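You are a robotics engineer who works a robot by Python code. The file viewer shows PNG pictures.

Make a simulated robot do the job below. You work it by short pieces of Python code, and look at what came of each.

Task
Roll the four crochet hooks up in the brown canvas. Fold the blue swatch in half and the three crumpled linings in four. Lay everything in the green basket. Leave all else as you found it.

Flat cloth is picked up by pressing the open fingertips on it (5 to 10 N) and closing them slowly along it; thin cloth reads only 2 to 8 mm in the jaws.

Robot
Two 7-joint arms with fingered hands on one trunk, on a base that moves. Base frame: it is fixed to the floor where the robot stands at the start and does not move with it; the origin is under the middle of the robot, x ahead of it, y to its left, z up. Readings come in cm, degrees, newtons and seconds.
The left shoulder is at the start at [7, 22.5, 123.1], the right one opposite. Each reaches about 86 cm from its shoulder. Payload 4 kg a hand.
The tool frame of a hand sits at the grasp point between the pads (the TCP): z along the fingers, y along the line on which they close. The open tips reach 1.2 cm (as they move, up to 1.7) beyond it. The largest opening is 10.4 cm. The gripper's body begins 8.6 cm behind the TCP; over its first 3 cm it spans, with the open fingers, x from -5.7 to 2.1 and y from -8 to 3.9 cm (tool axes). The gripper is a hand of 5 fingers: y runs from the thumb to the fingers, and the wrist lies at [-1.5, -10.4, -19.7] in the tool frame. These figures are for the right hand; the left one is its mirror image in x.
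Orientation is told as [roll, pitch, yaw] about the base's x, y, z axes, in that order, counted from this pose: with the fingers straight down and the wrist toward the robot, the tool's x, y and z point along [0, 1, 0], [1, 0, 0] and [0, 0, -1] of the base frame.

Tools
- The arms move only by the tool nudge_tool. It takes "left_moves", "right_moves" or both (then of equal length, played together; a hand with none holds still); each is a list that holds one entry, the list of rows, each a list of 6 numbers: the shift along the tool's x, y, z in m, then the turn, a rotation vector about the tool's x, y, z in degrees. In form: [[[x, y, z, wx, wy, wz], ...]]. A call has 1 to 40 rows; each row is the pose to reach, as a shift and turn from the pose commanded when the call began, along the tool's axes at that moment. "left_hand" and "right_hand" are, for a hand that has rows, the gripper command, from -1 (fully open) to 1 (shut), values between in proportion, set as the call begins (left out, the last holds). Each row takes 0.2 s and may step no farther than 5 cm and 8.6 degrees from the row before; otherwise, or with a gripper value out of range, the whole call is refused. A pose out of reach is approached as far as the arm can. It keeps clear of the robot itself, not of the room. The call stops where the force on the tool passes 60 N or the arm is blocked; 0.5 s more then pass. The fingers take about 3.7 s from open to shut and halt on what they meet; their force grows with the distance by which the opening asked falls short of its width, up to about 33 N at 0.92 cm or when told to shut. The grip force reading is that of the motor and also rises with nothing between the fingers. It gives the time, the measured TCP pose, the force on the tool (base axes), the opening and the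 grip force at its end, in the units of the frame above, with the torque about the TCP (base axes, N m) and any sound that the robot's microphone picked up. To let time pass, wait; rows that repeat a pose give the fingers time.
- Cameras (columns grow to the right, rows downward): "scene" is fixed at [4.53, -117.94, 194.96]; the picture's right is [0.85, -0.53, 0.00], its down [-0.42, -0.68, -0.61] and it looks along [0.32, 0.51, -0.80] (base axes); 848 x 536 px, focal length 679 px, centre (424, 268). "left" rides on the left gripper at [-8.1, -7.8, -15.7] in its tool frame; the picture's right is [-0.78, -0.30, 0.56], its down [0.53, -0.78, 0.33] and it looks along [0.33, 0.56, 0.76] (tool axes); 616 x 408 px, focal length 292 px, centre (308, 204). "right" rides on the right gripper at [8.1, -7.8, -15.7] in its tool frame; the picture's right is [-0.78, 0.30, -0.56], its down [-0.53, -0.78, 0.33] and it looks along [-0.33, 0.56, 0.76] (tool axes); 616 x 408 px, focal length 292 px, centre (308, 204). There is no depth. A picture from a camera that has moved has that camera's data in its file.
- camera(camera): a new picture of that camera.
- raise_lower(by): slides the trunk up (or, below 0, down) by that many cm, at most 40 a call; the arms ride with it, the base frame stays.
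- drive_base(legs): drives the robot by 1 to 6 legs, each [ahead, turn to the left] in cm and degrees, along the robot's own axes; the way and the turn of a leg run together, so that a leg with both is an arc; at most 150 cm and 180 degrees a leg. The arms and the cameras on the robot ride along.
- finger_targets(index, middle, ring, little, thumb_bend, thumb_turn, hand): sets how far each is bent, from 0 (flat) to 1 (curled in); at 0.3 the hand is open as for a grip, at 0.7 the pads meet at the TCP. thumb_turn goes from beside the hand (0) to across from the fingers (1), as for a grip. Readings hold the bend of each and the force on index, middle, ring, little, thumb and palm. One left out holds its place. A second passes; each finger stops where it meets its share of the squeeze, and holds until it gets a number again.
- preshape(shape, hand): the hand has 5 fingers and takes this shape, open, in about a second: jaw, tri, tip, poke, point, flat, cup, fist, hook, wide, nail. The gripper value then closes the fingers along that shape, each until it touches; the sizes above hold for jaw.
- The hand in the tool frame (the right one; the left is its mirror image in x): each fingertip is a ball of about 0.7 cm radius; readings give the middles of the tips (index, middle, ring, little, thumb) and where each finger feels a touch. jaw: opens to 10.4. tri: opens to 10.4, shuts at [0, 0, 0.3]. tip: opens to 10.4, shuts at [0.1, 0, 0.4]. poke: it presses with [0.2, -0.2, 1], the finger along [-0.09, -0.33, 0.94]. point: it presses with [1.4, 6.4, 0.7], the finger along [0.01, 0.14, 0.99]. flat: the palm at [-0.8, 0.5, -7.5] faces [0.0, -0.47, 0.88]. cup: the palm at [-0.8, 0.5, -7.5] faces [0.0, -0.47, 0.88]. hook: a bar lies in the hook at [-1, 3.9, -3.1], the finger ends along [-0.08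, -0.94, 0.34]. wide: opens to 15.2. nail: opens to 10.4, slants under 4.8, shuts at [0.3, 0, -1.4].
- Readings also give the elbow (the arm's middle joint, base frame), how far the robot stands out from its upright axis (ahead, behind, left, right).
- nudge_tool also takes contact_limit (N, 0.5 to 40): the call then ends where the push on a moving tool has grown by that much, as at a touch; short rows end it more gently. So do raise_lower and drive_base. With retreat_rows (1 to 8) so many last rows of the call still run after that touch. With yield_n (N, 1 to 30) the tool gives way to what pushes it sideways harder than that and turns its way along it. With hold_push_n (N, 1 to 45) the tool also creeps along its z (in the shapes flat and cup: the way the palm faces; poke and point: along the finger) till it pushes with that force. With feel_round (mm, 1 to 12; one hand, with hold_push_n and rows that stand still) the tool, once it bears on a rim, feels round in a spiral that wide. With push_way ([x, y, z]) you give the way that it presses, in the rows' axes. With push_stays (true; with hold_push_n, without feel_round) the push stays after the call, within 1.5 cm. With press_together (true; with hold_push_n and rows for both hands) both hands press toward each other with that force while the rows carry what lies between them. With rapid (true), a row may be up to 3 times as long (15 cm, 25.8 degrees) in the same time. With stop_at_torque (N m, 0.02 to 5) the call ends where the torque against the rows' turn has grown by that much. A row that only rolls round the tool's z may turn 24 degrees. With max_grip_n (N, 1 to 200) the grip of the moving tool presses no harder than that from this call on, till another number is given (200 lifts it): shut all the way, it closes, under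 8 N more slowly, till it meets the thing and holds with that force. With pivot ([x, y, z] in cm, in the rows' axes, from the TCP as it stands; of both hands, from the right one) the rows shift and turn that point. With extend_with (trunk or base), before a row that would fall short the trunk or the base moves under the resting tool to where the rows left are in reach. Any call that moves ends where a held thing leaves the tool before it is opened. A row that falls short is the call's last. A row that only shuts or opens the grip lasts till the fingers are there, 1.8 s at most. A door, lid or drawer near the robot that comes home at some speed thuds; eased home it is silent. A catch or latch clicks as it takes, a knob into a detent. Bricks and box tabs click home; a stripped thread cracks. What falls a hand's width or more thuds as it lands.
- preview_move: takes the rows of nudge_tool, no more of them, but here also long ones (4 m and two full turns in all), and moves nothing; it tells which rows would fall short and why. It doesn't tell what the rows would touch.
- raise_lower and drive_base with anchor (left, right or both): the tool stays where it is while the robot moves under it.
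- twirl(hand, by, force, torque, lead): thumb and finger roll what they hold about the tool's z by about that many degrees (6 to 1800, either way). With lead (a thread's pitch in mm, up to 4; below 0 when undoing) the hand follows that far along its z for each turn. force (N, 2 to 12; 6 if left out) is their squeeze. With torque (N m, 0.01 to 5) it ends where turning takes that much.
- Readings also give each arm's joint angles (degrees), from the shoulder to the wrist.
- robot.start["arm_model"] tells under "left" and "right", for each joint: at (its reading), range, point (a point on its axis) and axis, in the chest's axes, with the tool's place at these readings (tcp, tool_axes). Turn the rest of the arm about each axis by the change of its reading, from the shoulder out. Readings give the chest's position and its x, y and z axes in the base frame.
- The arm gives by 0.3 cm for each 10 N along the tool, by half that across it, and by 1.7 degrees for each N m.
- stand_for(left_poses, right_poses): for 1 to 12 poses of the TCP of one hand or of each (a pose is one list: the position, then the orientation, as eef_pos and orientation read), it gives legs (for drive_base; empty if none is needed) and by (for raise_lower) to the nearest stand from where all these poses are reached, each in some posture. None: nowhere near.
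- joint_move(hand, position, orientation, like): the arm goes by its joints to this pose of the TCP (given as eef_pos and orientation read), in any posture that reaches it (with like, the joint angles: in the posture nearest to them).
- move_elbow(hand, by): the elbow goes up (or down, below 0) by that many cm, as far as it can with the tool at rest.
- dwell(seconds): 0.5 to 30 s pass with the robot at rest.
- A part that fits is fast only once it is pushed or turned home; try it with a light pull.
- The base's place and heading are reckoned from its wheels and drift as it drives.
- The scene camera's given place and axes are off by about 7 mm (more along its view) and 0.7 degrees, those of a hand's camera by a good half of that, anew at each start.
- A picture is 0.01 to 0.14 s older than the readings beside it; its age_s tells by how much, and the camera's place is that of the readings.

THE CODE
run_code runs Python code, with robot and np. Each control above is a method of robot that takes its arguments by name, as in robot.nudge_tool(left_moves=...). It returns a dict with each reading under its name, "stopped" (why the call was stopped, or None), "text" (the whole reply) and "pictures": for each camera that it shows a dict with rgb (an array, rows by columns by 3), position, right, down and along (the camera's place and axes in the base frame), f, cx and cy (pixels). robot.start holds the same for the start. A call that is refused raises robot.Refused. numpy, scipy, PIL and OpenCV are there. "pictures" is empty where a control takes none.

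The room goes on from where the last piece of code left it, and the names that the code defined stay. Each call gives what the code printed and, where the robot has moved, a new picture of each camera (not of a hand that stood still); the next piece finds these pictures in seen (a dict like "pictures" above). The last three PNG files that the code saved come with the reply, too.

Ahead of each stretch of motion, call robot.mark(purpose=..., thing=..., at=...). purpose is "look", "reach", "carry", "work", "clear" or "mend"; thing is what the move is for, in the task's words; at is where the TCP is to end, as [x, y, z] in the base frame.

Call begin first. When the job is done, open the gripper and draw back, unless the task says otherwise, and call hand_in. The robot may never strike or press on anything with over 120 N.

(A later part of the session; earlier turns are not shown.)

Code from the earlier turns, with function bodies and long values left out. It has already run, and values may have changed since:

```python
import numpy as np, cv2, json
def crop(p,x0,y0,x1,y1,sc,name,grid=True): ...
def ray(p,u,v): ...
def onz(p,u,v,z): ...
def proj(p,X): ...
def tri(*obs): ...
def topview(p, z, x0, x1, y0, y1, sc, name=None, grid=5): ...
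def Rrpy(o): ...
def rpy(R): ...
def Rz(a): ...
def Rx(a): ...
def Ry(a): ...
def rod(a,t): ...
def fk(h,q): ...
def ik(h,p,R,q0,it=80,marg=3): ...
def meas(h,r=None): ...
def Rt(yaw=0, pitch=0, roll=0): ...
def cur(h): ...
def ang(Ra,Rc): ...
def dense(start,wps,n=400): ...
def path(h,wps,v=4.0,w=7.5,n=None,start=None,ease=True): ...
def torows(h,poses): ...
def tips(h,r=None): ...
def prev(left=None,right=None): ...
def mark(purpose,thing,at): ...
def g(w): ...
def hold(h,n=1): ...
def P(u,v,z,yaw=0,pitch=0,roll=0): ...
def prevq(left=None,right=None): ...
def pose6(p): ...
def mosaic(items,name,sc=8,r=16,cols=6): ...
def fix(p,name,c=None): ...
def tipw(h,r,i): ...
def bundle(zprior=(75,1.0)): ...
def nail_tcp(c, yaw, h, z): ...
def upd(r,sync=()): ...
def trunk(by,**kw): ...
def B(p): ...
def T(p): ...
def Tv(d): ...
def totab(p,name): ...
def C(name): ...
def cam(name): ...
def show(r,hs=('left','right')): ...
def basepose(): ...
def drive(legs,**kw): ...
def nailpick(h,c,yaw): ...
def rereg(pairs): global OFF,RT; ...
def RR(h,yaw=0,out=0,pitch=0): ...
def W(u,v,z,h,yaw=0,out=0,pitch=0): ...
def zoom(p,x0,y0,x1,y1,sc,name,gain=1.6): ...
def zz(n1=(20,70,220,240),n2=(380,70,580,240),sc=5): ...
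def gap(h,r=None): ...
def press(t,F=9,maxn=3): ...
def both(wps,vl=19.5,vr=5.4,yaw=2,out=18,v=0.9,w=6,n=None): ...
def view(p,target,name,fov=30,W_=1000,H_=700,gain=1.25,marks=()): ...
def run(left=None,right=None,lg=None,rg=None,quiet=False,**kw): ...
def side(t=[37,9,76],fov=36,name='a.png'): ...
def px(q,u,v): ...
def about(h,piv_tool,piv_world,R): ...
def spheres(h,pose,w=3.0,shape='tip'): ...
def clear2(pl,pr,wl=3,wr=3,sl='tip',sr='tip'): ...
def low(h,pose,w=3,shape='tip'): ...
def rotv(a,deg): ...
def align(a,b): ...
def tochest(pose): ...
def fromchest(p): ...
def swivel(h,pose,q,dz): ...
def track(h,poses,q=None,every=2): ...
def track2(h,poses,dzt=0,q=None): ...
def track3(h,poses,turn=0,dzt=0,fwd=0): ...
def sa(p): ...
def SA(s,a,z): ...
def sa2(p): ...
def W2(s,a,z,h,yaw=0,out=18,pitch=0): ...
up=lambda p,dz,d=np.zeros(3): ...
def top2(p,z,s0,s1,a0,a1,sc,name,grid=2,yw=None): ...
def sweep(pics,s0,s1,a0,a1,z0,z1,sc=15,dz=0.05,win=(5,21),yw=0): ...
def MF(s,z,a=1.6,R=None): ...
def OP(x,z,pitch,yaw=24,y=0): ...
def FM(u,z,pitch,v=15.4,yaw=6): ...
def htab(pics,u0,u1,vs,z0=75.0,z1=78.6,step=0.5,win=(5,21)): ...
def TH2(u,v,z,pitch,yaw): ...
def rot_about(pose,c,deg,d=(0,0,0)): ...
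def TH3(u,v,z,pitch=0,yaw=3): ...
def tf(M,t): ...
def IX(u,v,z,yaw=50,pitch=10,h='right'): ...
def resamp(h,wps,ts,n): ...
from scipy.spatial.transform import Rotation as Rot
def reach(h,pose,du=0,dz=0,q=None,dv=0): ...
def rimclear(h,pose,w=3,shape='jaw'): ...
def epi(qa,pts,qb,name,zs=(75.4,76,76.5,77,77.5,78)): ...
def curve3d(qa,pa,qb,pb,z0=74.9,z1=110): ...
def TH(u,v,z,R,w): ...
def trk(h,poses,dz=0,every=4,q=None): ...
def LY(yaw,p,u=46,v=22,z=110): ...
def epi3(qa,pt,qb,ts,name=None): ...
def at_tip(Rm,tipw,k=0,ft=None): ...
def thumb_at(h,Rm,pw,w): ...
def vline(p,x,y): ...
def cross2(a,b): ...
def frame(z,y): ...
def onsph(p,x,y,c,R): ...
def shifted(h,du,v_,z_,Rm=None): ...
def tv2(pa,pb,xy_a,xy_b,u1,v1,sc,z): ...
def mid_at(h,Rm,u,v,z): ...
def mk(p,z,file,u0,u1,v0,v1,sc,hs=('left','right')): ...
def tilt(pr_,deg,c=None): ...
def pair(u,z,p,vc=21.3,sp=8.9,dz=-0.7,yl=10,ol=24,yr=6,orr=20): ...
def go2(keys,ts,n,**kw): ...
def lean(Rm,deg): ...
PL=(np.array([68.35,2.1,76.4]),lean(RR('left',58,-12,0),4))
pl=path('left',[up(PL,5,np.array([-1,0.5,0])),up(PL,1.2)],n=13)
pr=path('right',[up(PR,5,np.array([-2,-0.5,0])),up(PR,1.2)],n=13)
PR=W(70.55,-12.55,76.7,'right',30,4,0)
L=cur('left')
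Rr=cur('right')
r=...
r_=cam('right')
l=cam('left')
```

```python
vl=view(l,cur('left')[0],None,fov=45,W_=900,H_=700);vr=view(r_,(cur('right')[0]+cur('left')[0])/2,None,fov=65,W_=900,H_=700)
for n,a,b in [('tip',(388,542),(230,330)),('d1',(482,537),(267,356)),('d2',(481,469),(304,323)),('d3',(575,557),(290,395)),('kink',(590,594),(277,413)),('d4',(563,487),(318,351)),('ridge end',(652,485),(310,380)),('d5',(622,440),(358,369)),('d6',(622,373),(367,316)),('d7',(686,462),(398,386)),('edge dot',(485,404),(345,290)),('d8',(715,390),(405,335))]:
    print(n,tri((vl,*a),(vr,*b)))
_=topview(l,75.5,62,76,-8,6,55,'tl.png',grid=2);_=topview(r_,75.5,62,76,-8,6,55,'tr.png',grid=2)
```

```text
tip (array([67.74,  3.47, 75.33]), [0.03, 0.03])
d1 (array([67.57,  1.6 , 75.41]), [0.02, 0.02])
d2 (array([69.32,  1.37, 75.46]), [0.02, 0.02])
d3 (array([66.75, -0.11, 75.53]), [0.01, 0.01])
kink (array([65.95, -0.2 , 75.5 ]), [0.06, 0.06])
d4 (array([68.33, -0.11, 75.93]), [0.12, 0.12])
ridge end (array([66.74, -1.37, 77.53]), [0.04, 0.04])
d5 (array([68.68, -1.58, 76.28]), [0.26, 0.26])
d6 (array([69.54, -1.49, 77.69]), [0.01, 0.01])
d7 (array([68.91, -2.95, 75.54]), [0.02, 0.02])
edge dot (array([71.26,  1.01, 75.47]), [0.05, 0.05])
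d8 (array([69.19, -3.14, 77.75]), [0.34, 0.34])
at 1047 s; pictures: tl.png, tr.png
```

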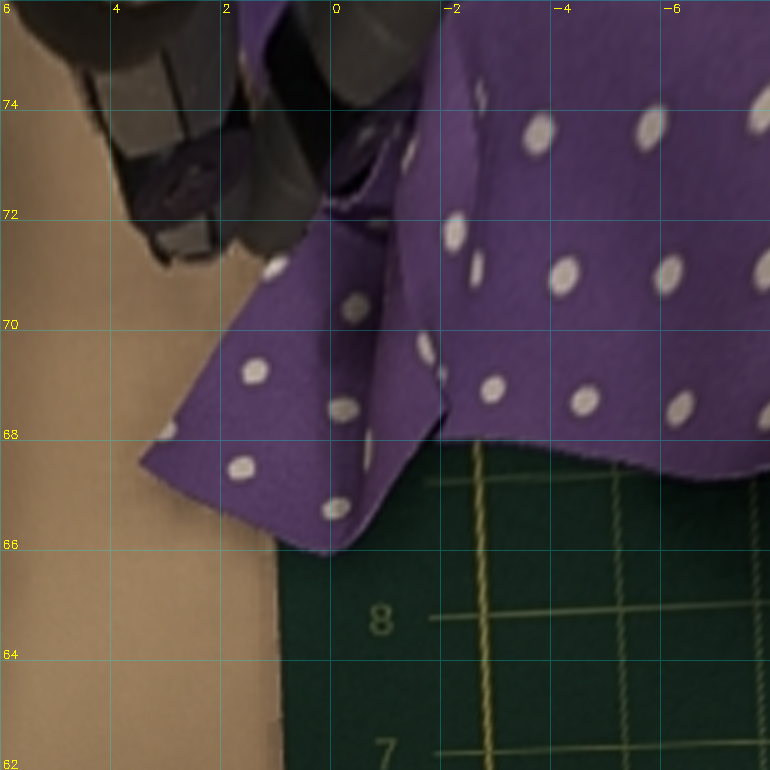

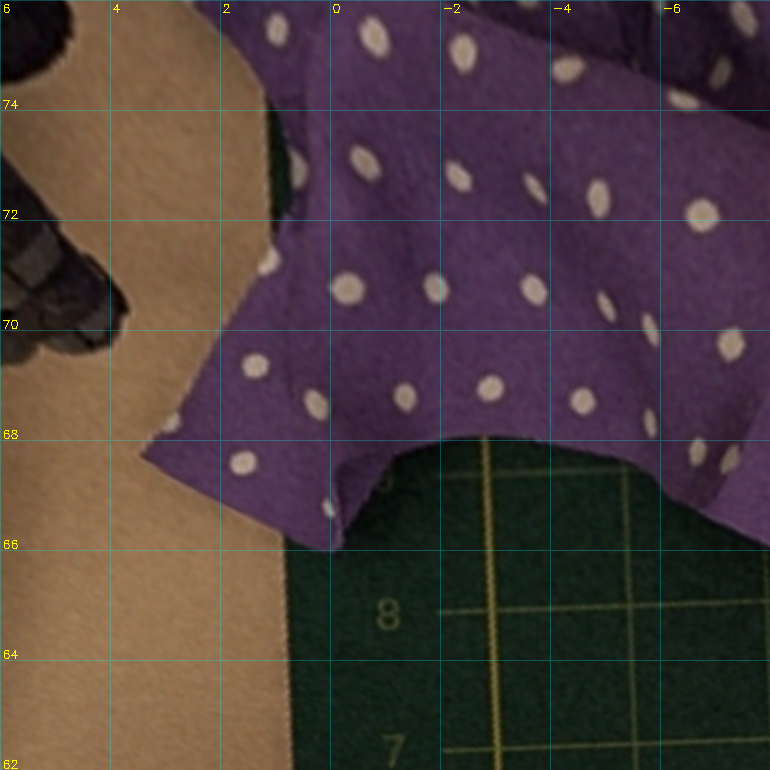

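```python
PL=(np.array([69.45,1.05,76.45]),lean(RR('left',31,-3,0),4))
print(reach('left',PL),rimclear('left',PL,3,'tip'),clear2(PL,cur('right'),3,0))
mark('mend','purple lining: pinch the left corner again',PL[0])
r=run(left=path('left',[up(PL,2.8,np.array([-0.3,0.6,0])),up(PL,0.9,np.array([0,0.15,0]))],n=8),lg=g(3.05))
l=cam('left');mk(l,75.5,'tl.png',63,75,-4,8,60)
r=press({'left':PL},8)
r=run(left=hold('left',13),lg=1,hold_push_n=7,max_grip_n=7.9)
L=cur('left')
r=run(left=[L,L]+path('left',[up(L,4,np.array([-0.5,0.5,0]))],n=6),lg=1,max_grip_n=16)
print(r['left_fingertips'])
r_=cam('right');l=cam('left');_=view(l,cur('left')[0],'vl.png',fov=45,W_=900,H_=700);_=view(r_,(cur('right')[0]+cur('left')[0])/2,'vr.png',fov=65,W_=900,H_=700)
```

```text
([65, -7, -73, 43, 42, -46, 21], 0.0, [37.0, 17.0, -13.0]) 4.1 (4.2, [56.0, -2.0, 92.0])
t 1049.7 stopped: None chest z 112.86
  left uvz [69.4   1.25 77.34] rpy [  3.3  -4.3 -31. ] F [0.4 0.8 1.1] w 2.95 gf 0.1 ff [0.0, 0.0, 0.0, 0.0, 0.0, 0.0]
    idx [71.58  0.   77.01] thb [67.38  2.59 76.87] mid [69.2  2.2 82. ] q [68, -5, -81, 46, 47, -45, 26] elb [ 38.  30. 101.]
  | stops so far: 1
t 1050.7 stopped: None chest z 112.87
  left uvz [69.41  1.08 76.42] rpy [  3.3  -4.3 -31.1] F [-0.5  1.7  6.7] w 3.1 gf 0.1 ff [0.1, 0.1, 0.0, 0.0, 4.7, 0.0]
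    idx [ 7.128e+01 -2.000e-02  7.624e+01] thb [67.58  2.42 75.96] mid [69.2  2.  81.1] q [68, -6, -81, 43, 47, -43, 25] elb [ 38.  29. 101.]
  | left_touch: [-, -, -, -, [-0.22, -2.61, 1.18]] | stops so far: 1
t 1055.2 stopped: None chest z 112.86
  left uvz [69.5   0.99 76.44] rpy [  3.3  -4.7 -31.1] F [1.2 2.5 7.3] w 0.0 gf 7.8 ff [0.2, 0.0, 0.0, 0.0, 0.0, 0.1]
    idx [69.96  0.45 75.97] thb [68.95  1.32 75.94] mid [69.2  1.8 82.3] q [68, -6, -81, 43, 47, -43, 26] elb [ 38.  29. 101.]
  | stops so far: 1
t 1057.1 stopped: None chest z 112.96
  left uvz [68.89  1.61 79.94] rpy [  3.3  -4.4 -31. ] F [0.9 0.5 0. ] w 0.0 gf 16.3 ff [0.0, 0.0, 0.0, 0.0, 0.0, 0.1]
    idx [69.43  1.22 79.46] thb [68.56  1.98 79.62] mid [68.6  2.4 85.8] q [72, -2, -84, 52, 49, -47, 30] elb [ 39.  31. 103.]
  | stops so far: 1
[[-0.09, 0.62, 0.52], [0.88, -0.2, -5.9], [2.46, -0.4, -6.53], [3.73, -0.48, -6.95], [0.13, -0.5, 0.29]]
at 1057 s; pictures: scene, left, tl.png, vl.png, vr.png
```

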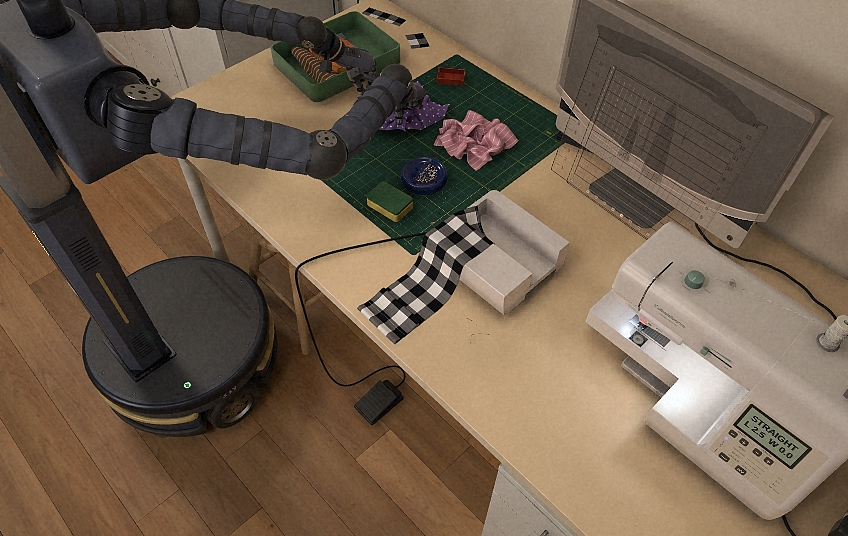

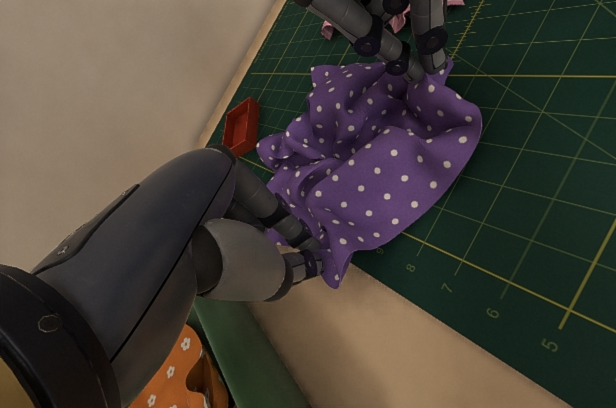

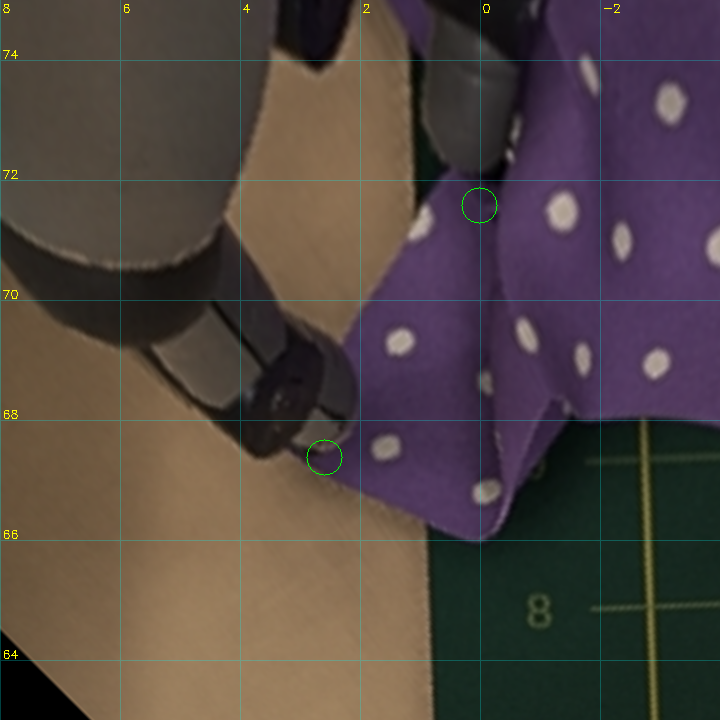

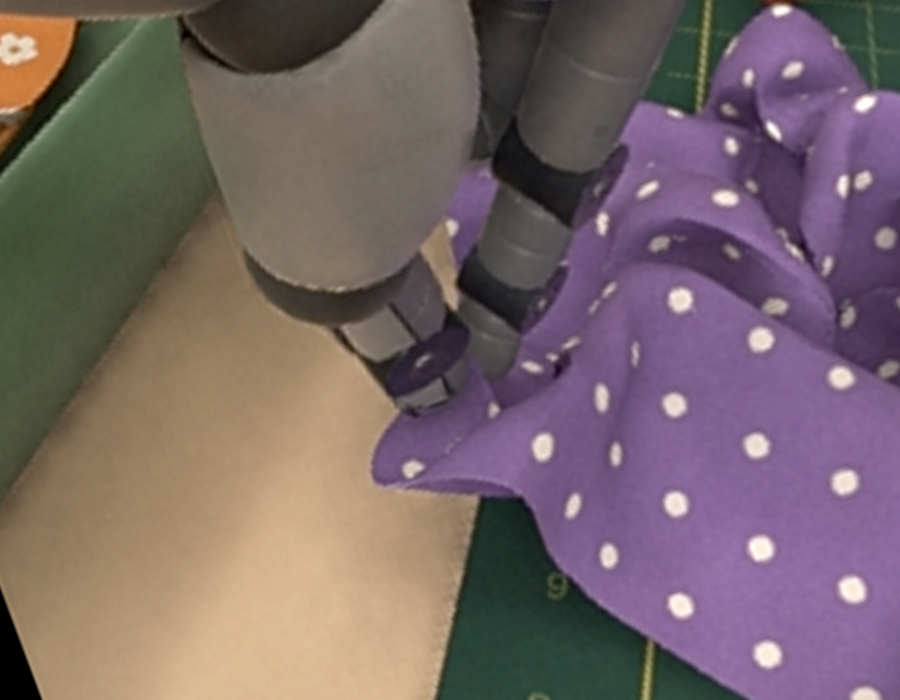

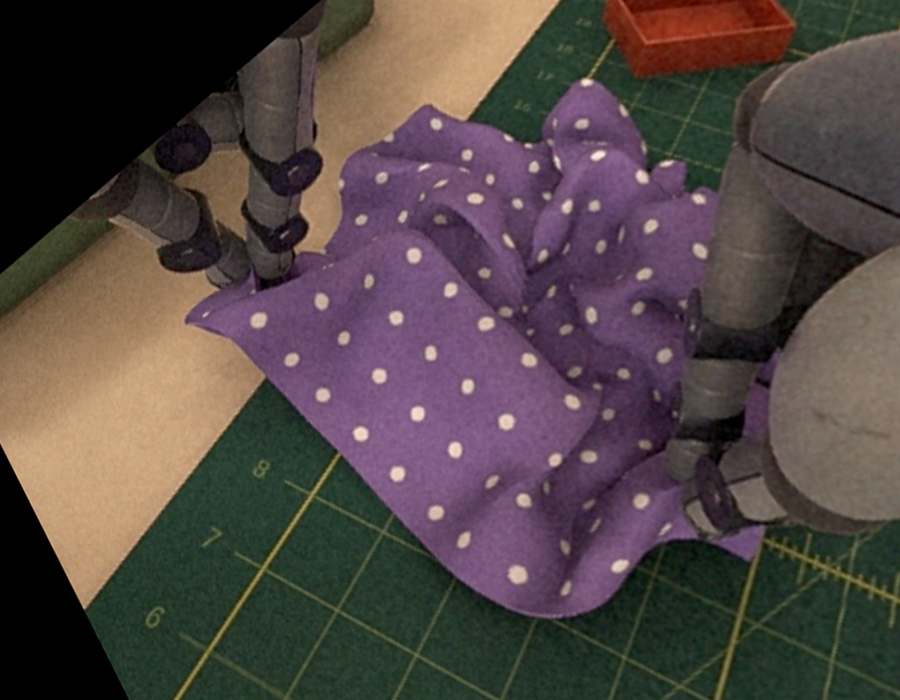

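```python
mark('carry','purple lining: hang it open',(53,0,104))
wl=[cur('left'),W(66,3.5,86.5,'left',30,2,-4),W(60,5.5,92,'left',28,8,-3),W(53.5,8,94.5,'left',26,12,-2)]
wr=[cur('right'),W(66,-12.8,86.5,'right',30,6,-1),W(60,-11.8,92,'right',28,10,-2),W(53.5,-10,94.5,'right',26,12,-2)]
ts=[0,0.3,0.68,1]
pl=resamp('left',wl,ts,18);pr=resamp('right',wr,ts,18)
trk('left',pl,every=9);trk('right',pr,every=9);print(min(clear2(a,b,0,0)[0] for a,b in zip(pl,pr)))
r=run(left=pl,right=pr,lg=1,rg=1,max_grip_n=16,quiet=True)
r=trunk(10);show(r)
print(r['left_fingertips'],r['right_fingertips'])
s=cam('scene');r_=cam('right');l=cam('left');sv=view(s,(53,-1,91),'sv.png',fov=22);vl=view(l,(53,-1,95),'vl.png',fov=70,W_=900,H_=700);vr=view(r_,(53,-1,95),'vr.png',fov=70,W_=900,H_=700)
```

```text
0 [ 72  -1 -84  54  50 -49  30] err 0.0 elb(chest) [ 38.  20. -10.] wr [ 58.  -4. -13.]
9 [ 77  14 -78  83  55 -63  42] err 0.0 elb(chest) [39. 28. -7.] wr [53.  1. -3.]
17 [ 77  25 -74 106  57 -71  55] err 0.0 elb(chest) [37. 35. -6.] wr [45.  6.  0.]
0 [ 67  44 -73  70  82 -48  -6] err 0.0 elb(chest) [ 30. -44.  -9.] wr [ 59. -33. -13.]
9 [ 72  57 -70  93  83 -56   9] err 0.0 elb(chest) [ 26. -49.  -6.] wr [ 53. -33.  -3.]
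17 [ 72  67 -68 114  80 -58  26] err 0.0 elb(chest) [ 21. -52.  -4.] wr [ 44. -32.   0.]
3.8
t 1063.0 stopped: None chest z 122.86
  left uvz [ 53.38   7.93 104.25] rpy [-10.8  -2.  -26.1] F [-0.8  0.5  0. ] w 0.0 gf 16.3 ff [0.0, 0.0, 0.0, 0.0, 0.0, 0.0]
    idx [ 53.87   7.48 103.78] thb [ 52.97   8.21 103.92] mid [ 53.9   9.9 109.9] q [77, 25, -75, 106, 57, -70, 56] elb [ 37.  47. 117.]
  right uvz [ 53.56  -9.93 104.38] rpy [11.1 -1.8 25.9] F [0.1 0.3 0. ] w 0.0 gf 16.4 ff [0.1, 0.0, 0.0, 0.0, 0.1, 0.0]
    idx [ 53.77  -9.47 103.97] thb [ 52.86 -10.28 103.98] mid [ 54.1 -11.9 110. ] q [73, 67, -69, 114, 80, -58, 27] elb [ 24. -41. 119.]
  | stops so far: 1
[[-0.09, 0.62, 0.52], [0.88, -0.2, -5.9], [2.46, -0.4, -6.53], [3.73, -0.48, -6.95], [0.13, -0.5, 0.29]] [[0.23, 0.37, 0.48], [-0.91, -0.23, -5.95], [-2.52, -0.43, -6.63], [-3.73, -0.61, -6.97], [-0.08, -0.8, 0.37]]
at 1064 s; pictures: scene, right, left, sv.png, vl.png, vr.png
```

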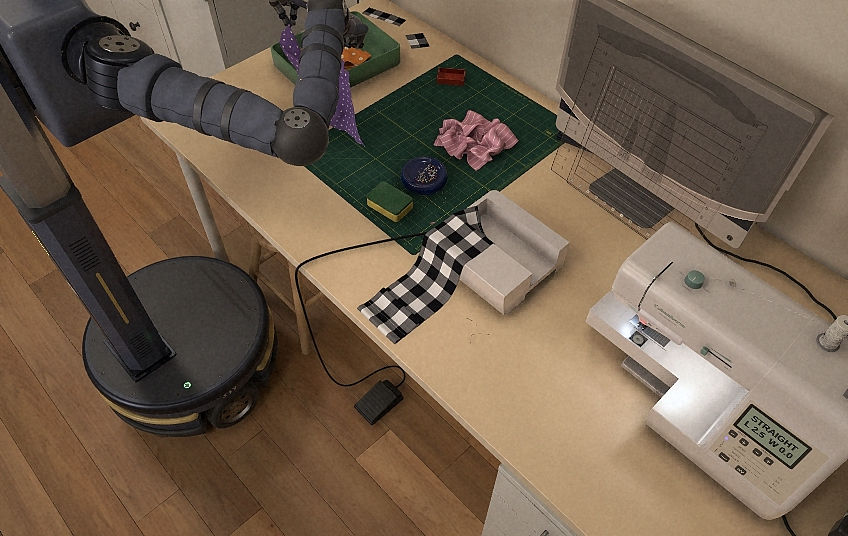

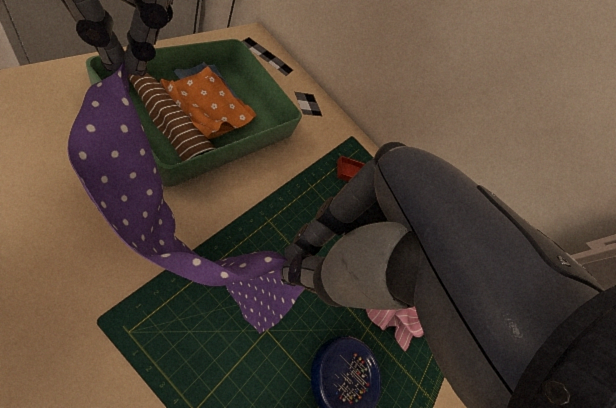

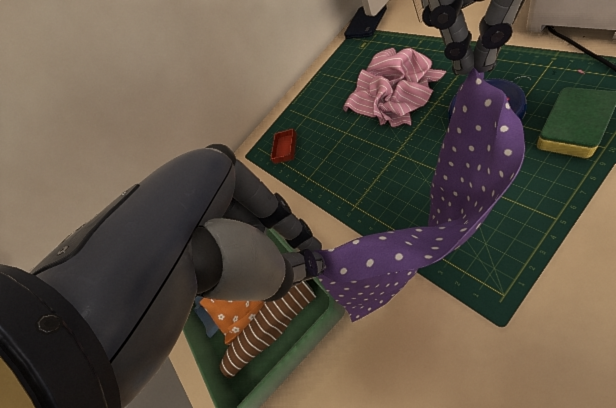

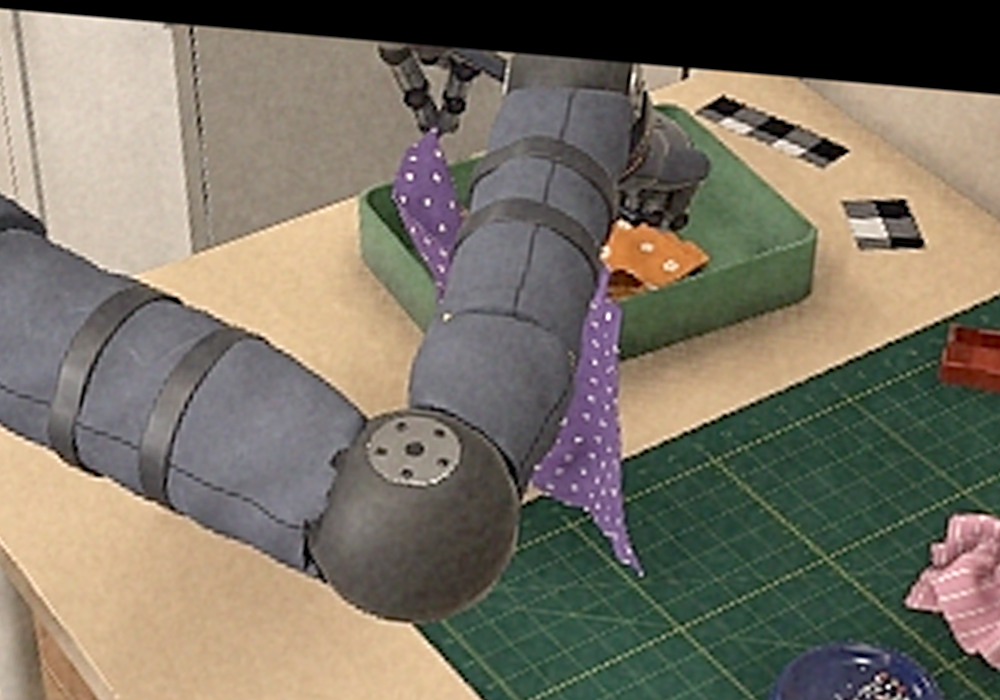

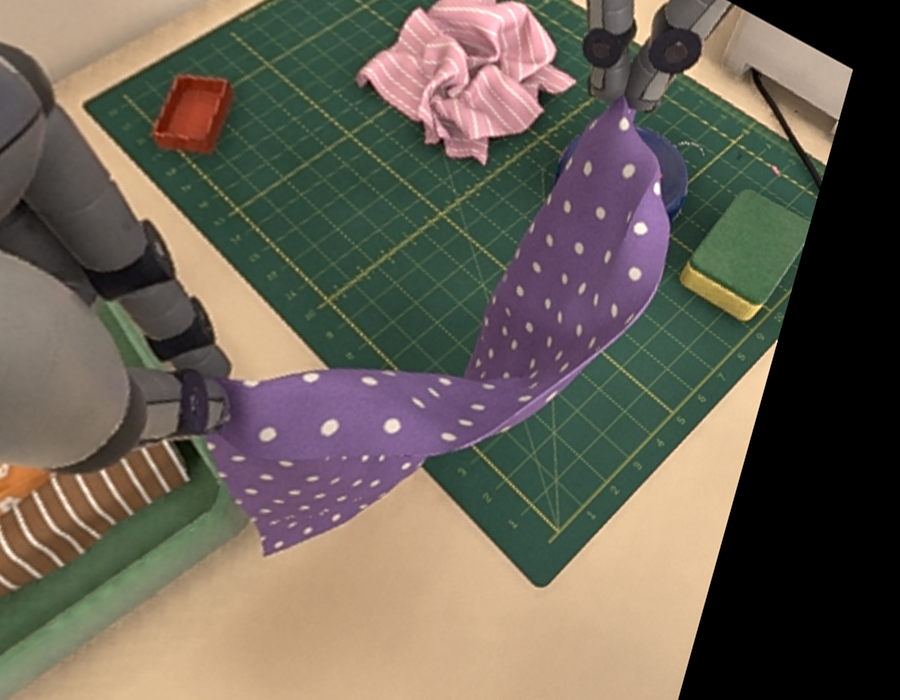

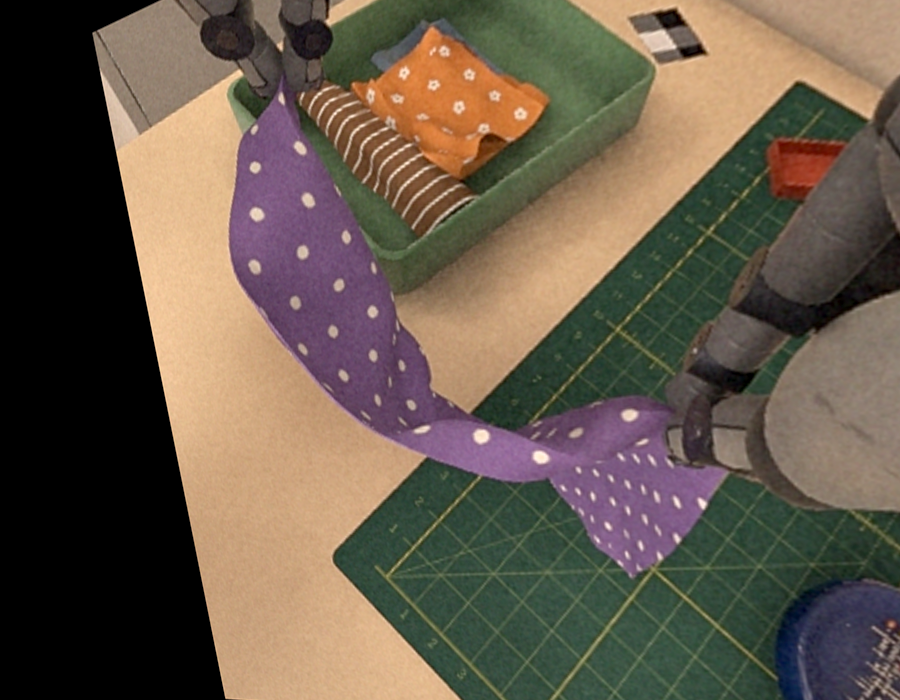

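```python
print(tri((vr,633,575),(sv,641,575)))
E=[((267,434),(255,167)),((330,427),(257,214)),((391,425),(255,266)),((635,273),(481,436)),((640,228),(541,457)),((627,171),(576,432)),((624,124),(628,415)),((310,376),(299,148)),((369,380),(308,200))]
for a,b in E:print(tri((vl,*a),(vr,*b)))
```

```text
(array([ 55.5 , -14.35,  79.96]), [0.19, 0.19])
(array([ 51.38,   7.19, 102.  ]), [0.56, 0.56])
(array([ 50.29,   5.61, 101.81]), [0.65, 0.65])
(array([ 49.07,   4.1 , 101.55]), [0.77, 0.77])
(array([ 49.09,  -5.9 , 101.45]), [0.45, 0.45])
(array([ 50.15,  -7.61, 101.27]), [0.28, 0.28])
(array([ 51.3 ,  -7.94, 102.77]), [0.04, 0.04])
(array([ 52.4 ,  -8.7 , 103.66]), [0.07, 0.07])
(array([ 51.96,   5.31, 103.41]), [0.04, 0.04])
(array([ 51.05,   3.95, 102.63]), [0.03, 0.03])
at 1064 s; pictures: none, as the robot has not moved
```

```python
mark('carry','purple lining: to the free table',(52.5,20,103))
wl=[cur('left'),W(52.5,20,104,'left',26,12,-1),W(52.5,31,103,'left',25,12,0)]
wr=[cur('right'),W(52.5,-0.5,104,'right',26,12,-1),W(52.5,9.2,103,'right',25,12,0)]
pl=resamp('left',wl,[0,0.5,1],16);pr=resamp('right',wr,[0,0.5,1],16)
r=run(left=pl,right=pr)
print(r['left_fingertips'],r['right_fingertips'])
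s=cam('scene');r_=cam('right');l=cam('left');sv=view(s,(53,20,91),'sv.png',fov=22);vl=view(l,(52,20,94),'vl.png',fov=70,W_=900,H_=700);vr=view(r_,(52,20,94),'vr.png',fov=70,W_=900,H_=700)
```

```text
t 1067.5 stopped: None chest z 122.89
  left uvz [ 52.51  31.02 103.13] rpy [-11.7  -0.5 -25. ] F [0.7 1.9 1.9] w 0.0 gf 15.9 ff [0.1, 0.0, 0.0, 0.0, 0.0, 0.1]
    idx [ 52.99  30.58 102.64] thb [ 52.09  31.29 102.82] mid [ 53.2  33.  108.7] q [70, 61, -67, 113, 78, -60, 28] elb [ 23.  62. 118.]
  right uvz [ 52.51   9.33 102.99] rpy [12.1 -0.1 25. ] F [ 1.1 -1.2 -1.9] w 0.0 gf 16.1 ff [0.0, 0.0, 0.0, 0.0, 0.0, 0.0]
    idx [ 52.7    9.78 102.57] thb [ 51.78   8.99 102.61] mid [ 53.2   7.3 108.6] q [75, 37, -74, 113, 59, -69, 56] elb [ 36. -29. 116.]
  | stops so far: 1
[[-0.09, 0.62, 0.52], [0.88, -0.2, -5.9], [2.46, -0.4, -6.53], [3.73, -0.48, -6.95], [0.13, -0.5, 0.29]] [[0.23, 0.37, 0.48], [-0.91, -0.23, -5.95], [-2.52, -0.43, -6.63], [-3.73, -0.61, -6.97], [-0.08, -0.8, 0.37]]
at 1068 s; pictures: scene, right, left, sv.png, vl.png, vr.png
```

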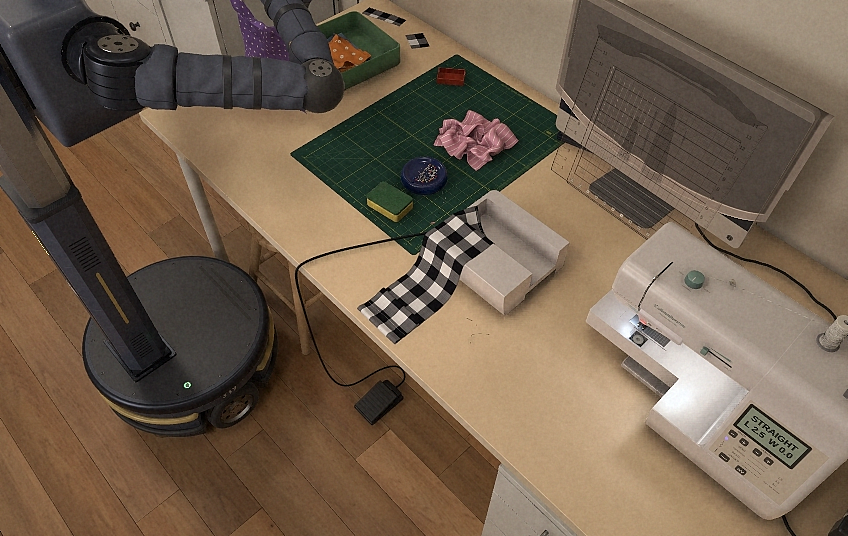

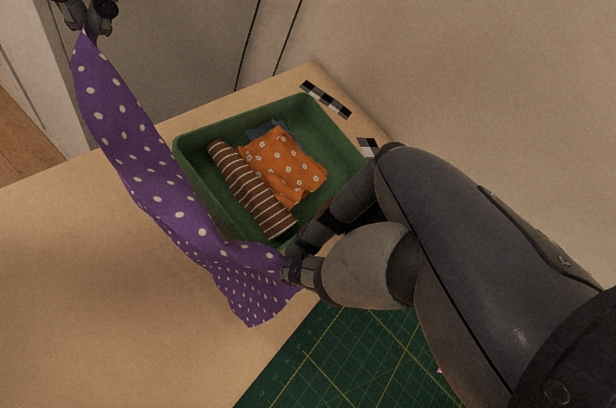

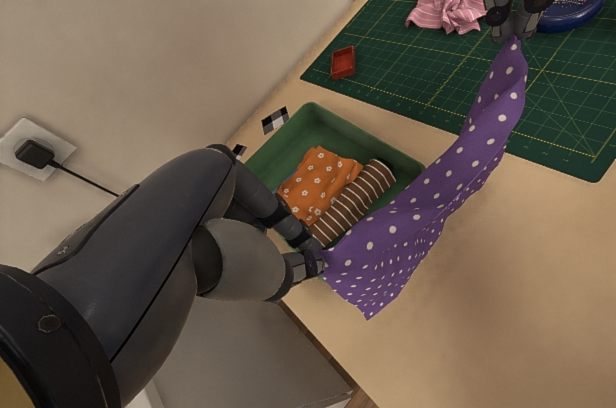

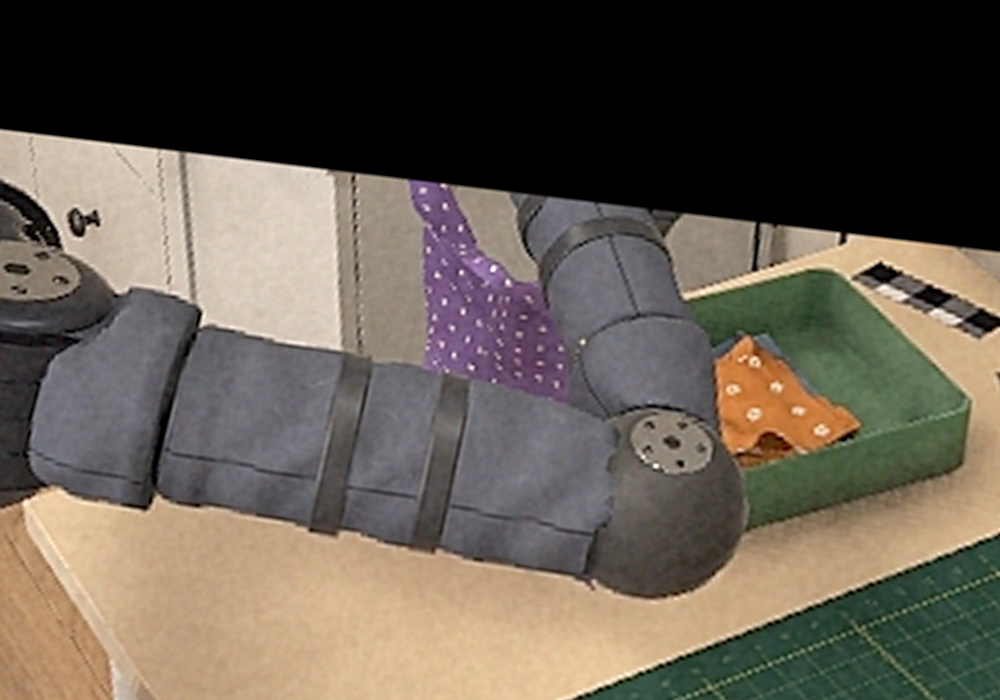

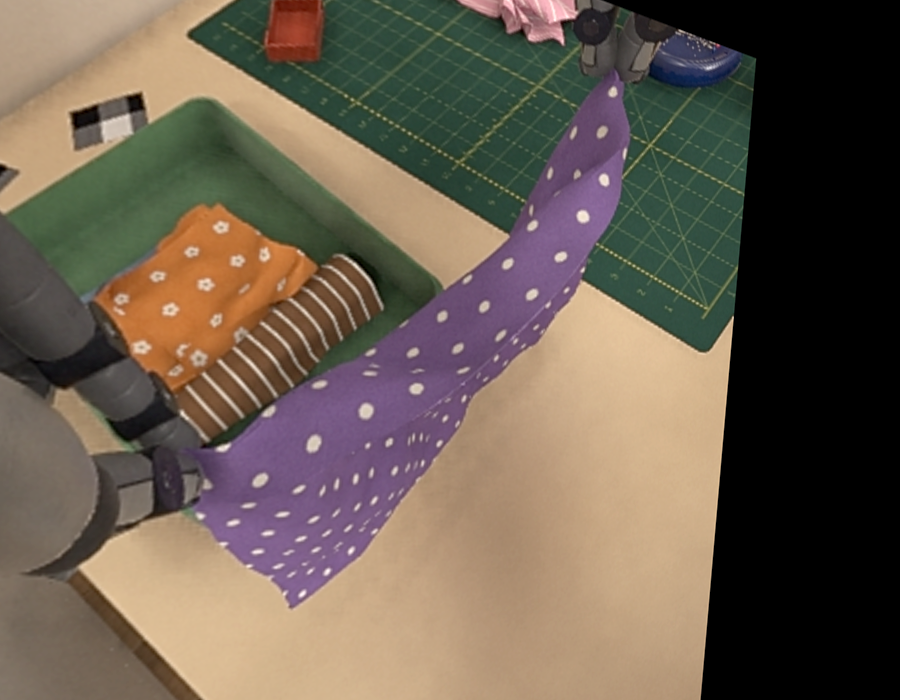

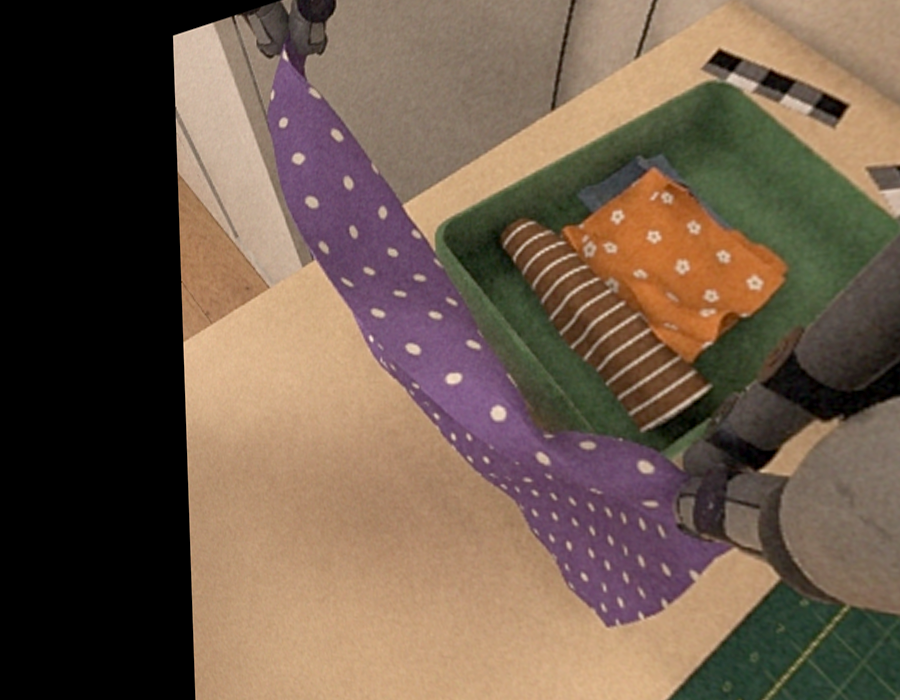

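```python
mark('work','purple lining: lay it flat',(31,20,77.3))
K=[(52.3,99,0),(46,91.5,3),(38.5,84.5,8),(31,80.5,14)];ts=[0,0.15,0.44,0.73,1]
wl=[cur('left')]+[W(u,31.1,z,'left',26,12,p) for u,z,p in K];wr=[cur('right')]+[W(u,9.1,z,'right',26,12,p) for u,z,p in K]
pl=resamp('left',wl,ts,28);pr=resamp('right',wr,ts,28)
trk('left',pl,every=14);trk('right',pr,every=14)
r=run(left=pl,right=pr)
s=cam('scene');r_=cam('right');l=cam('left');vl=view(l,(33,18,78),'vl.png',fov=75,W_=900,H_=700);vr=view(r_,(33,22,78),'vr.png',fov=75,W_=900,H_=700);_=view(s,(42,20,76),'sv.png',fov=16)
```

```text
0 [ 70  61 -67 112  78 -60  27] err 0.0 elb(chest) [24. 50. -5.] wr [45. 28. -1.]
14 [ 52  68 -76 121  62 -45  33] err 0.0 elb(chest) [19. 52. -8.] wr [ 38.  29. -15.]
27 [ 38  72 -82 127  47 -38  43] err 0.0 elb(chest) [14. 53. -9.] wr [ 29.  29. -22.]
0 [ 75  37 -74 113  59 -69  56] err 0.0 elb(chest) [ 34. -41.  -7.] wr [ 44. -12.  -1.]
14 [ 58  40 -83 121  40 -62  66] err 0.0 elb(chest) [ 29. -42. -14.] wr [ 37. -12. -15.]
27 [ 43  41 -90 127  26 -62  75] err 0.0 elb(chest) [ 25. -43. -19.] wr [ 28. -12. -22.]
t 1074.0 stopped: None chest z 122.93
  left uvz [31.16 31.08 80.45] rpy [-17.9  12.1 -26.7] F [ 0.7 -0.2  1. ] w 0.0 gf 16.5 ff [0.0, 0.0, 0.0, 0.0, 0.1, 0.0]
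    idx [31.51 30.64 79.86] thb [30.68 31.36 80.25] mid [33.2 33.  85.7] q [37, 72, -81, 127, 47, -38, 43] elb [ 14.  64. 114.]
  right uvz [30.96  9.21 80.53] rpy [18.1 12.7 26.8] F [ 0.8 -1.9 -0.5] w 0.0 gf 16.4 ff [0.0, 0.1, 0.0, 0.1, 0.0, 0.0]
    idx [31.04  9.67 80.07] thb [30.31  8.8  80.24] mid [33.   7.2 85.8] q [43, 41, -90, 127, 26, -62, 75] elb [ 27. -31. 104.]
  | stops so far: 1
at 1074 s; pictures: scene, right, left, vl.png, vr.png, sv.png
```

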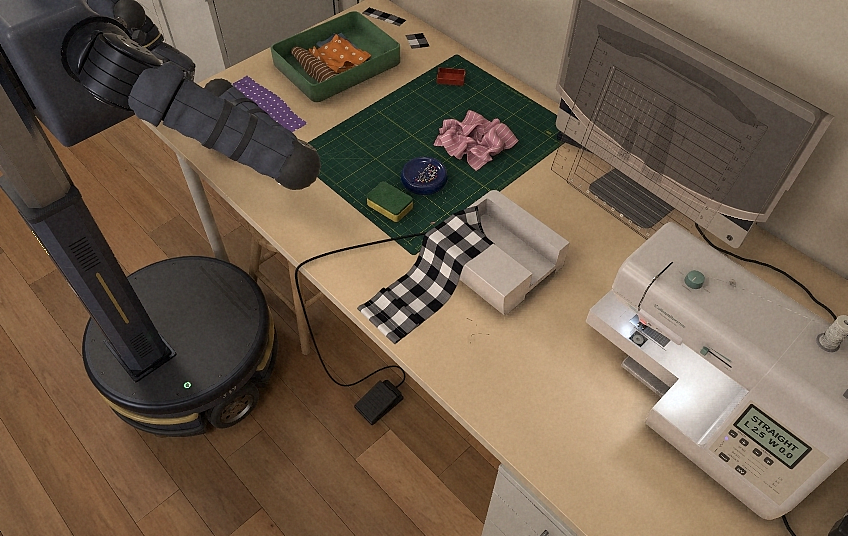

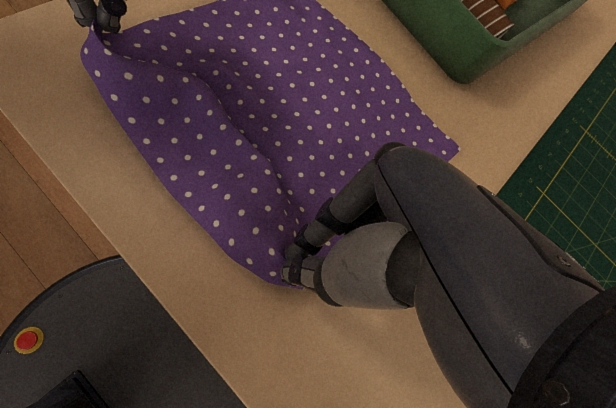

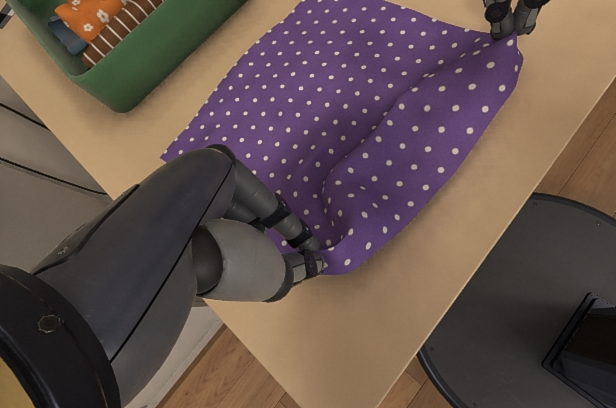

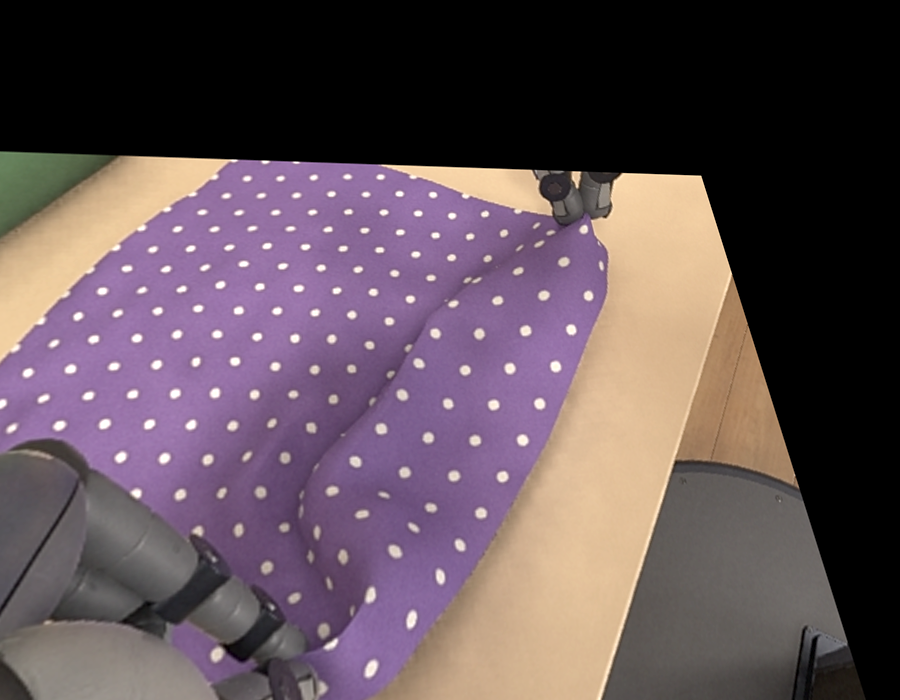

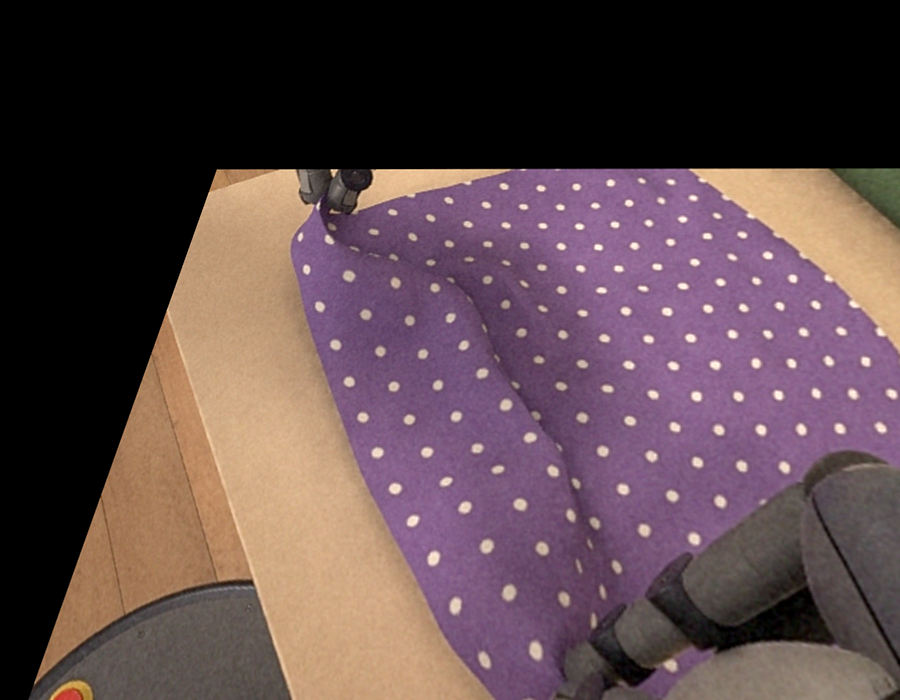

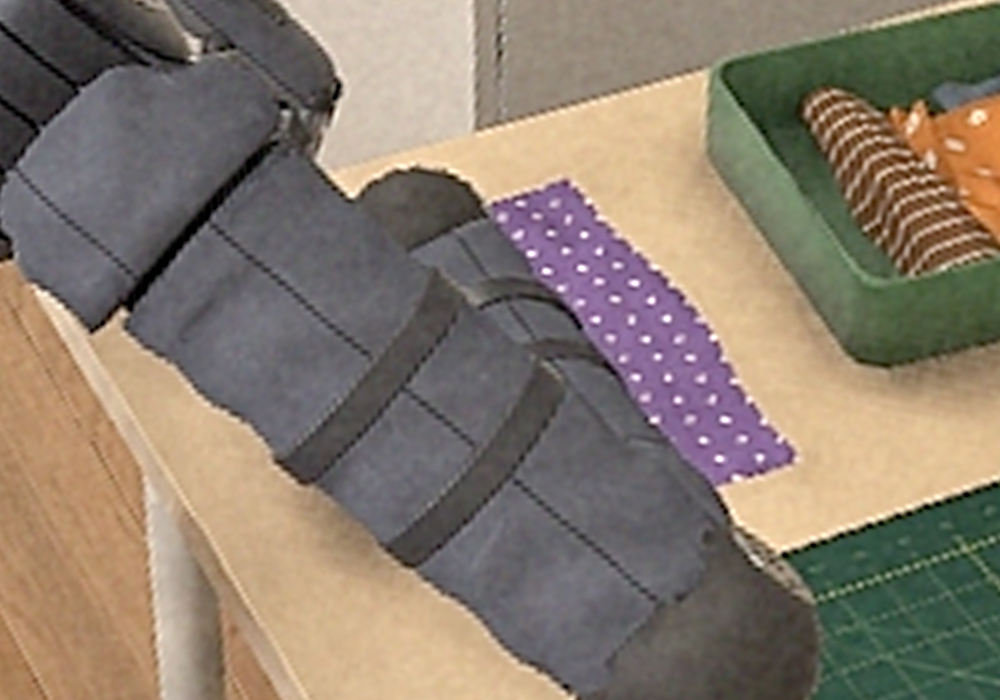

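```python
A=[(603,265),(588,296),(571,329),(556,367),(540,404),(522,440),(502,476),(481,513),(460,545),(440,577),(411,620),(371,668)]
Bq=[(485,660),(455,606),(433,558),(413,521),(395,488),(377,453),(362,417),(349,382),(335,345),(319,306),(306,269),(300,237)]
for a,b in zip(A,Bq):print(tri((vl,*a),(vr,*b)))
print(tri((vl,418,363),(vr,530,438)),tri((vl,402,395),(vr,506,405)),tri((vl,381,428),(vr,482,373)))
```

```text
(array([28.82, 11.11, 78.87]), [0.01, 0.01])
(array([28.76, 12.89, 78.56]), [0.05, 0.05])
(array([28.8 , 14.62, 78.15]), [0.05, 0.05])
(array([28.73, 16.28, 77.44]), [0.02, 0.02])
(array([28.68, 17.93, 76.84]), [0.01, 0.01])
(array([28.66, 19.69, 76.58]), [0.04, 0.04])
(array([28.71, 21.48, 76.53]), [0.04, 0.04])
(array([28.79, 23.25, 76.63]), [0.02, 0.02])
(array([28.85, 24.87, 77.28]), [0.02, 0.02])
(array([28.83, 26.38, 78.31]), [0.01, 0.01])
(array([28.93, 28.06, 78.96]), [0.01, 0.01])
(array([29.27, 29.77, 79.22]), [0.01, 0.01])
(array([34.77, 17.92, 75.57]), [0.02, 0.02]) (array([34.59, 19.75, 75.57]), [0.06, 0.06]) (array([34.45, 21.65, 75.65]), [0.0, 0.0])
at 1074 s; pictures: none, as the robot has not moved
```

```python
L=W(30.8,31.5,77.2,'left',26,12,14);Rr=W(30.8,8.6,77.2,'right',26,12,14)
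r=run(left=path('left',[L],n=6),right=path('right',[Rr],n=6),quiet=True)
mark('clear','purple lining',(31,28,85))
HL=W(31,29,85,'left',70,4,4);HR=W(38,8,85,'right',45,8,4)
pl=hold('left',4)+path('left',[up(L,3.5),HL],n=12);pr=hold('right',4)+path('right',[up(Rr,3.5),HR],n=12)
r=run(left=pl,right=pr,lg=g(3.4),rg=g(3.4))
s=cam('scene');r_=cam('right');l=cam('left');topview(l,75.2,22,60,2,40,24,'tl.png');topview(r_,75.2,22,60,2,40,24,'tr.png');_=topview(s,75.2,22,60,2,40,24,'ts.png')
```

```text
t 1080.3 stopped: None chest z 122.88
  left uvz [31.01 29.   84.94] rpy [ -7.2   1.3 -70.1] F [0.4 1.5 0.4] w 3.3 gf 0.0 ff [0.0, 0.1, 0.1, 0.1, 0.0, 0.0]
    idx [31.78 26.72 84.42] thb [30.05 31.36 84.72] mid [32.3 29.7 89.5] q [50, 72, -86, 129, 76, -39, -18] elb [ 15.  64. 115.]
  right uvz [38.    8.08 85.01] rpy [10.8  3.  45.2] F [-0.2 -1.2 -0.5] w 3.65 gf 0.1 ff [0.0, 0.0, 0.0, 0.0, 0.1, 0.0]
    idx [39.66  9.98 84.51] thb [36.22  6.39 84.82] mid [39.2  6.7 89.5] q [58, 44, -92, 124, 39, -51, 50] elb [ 30. -33. 110.]
  | stops so far: 1
at 1080 s; pictures: scene, right, left, tl.png, tr.png, ts.png
```

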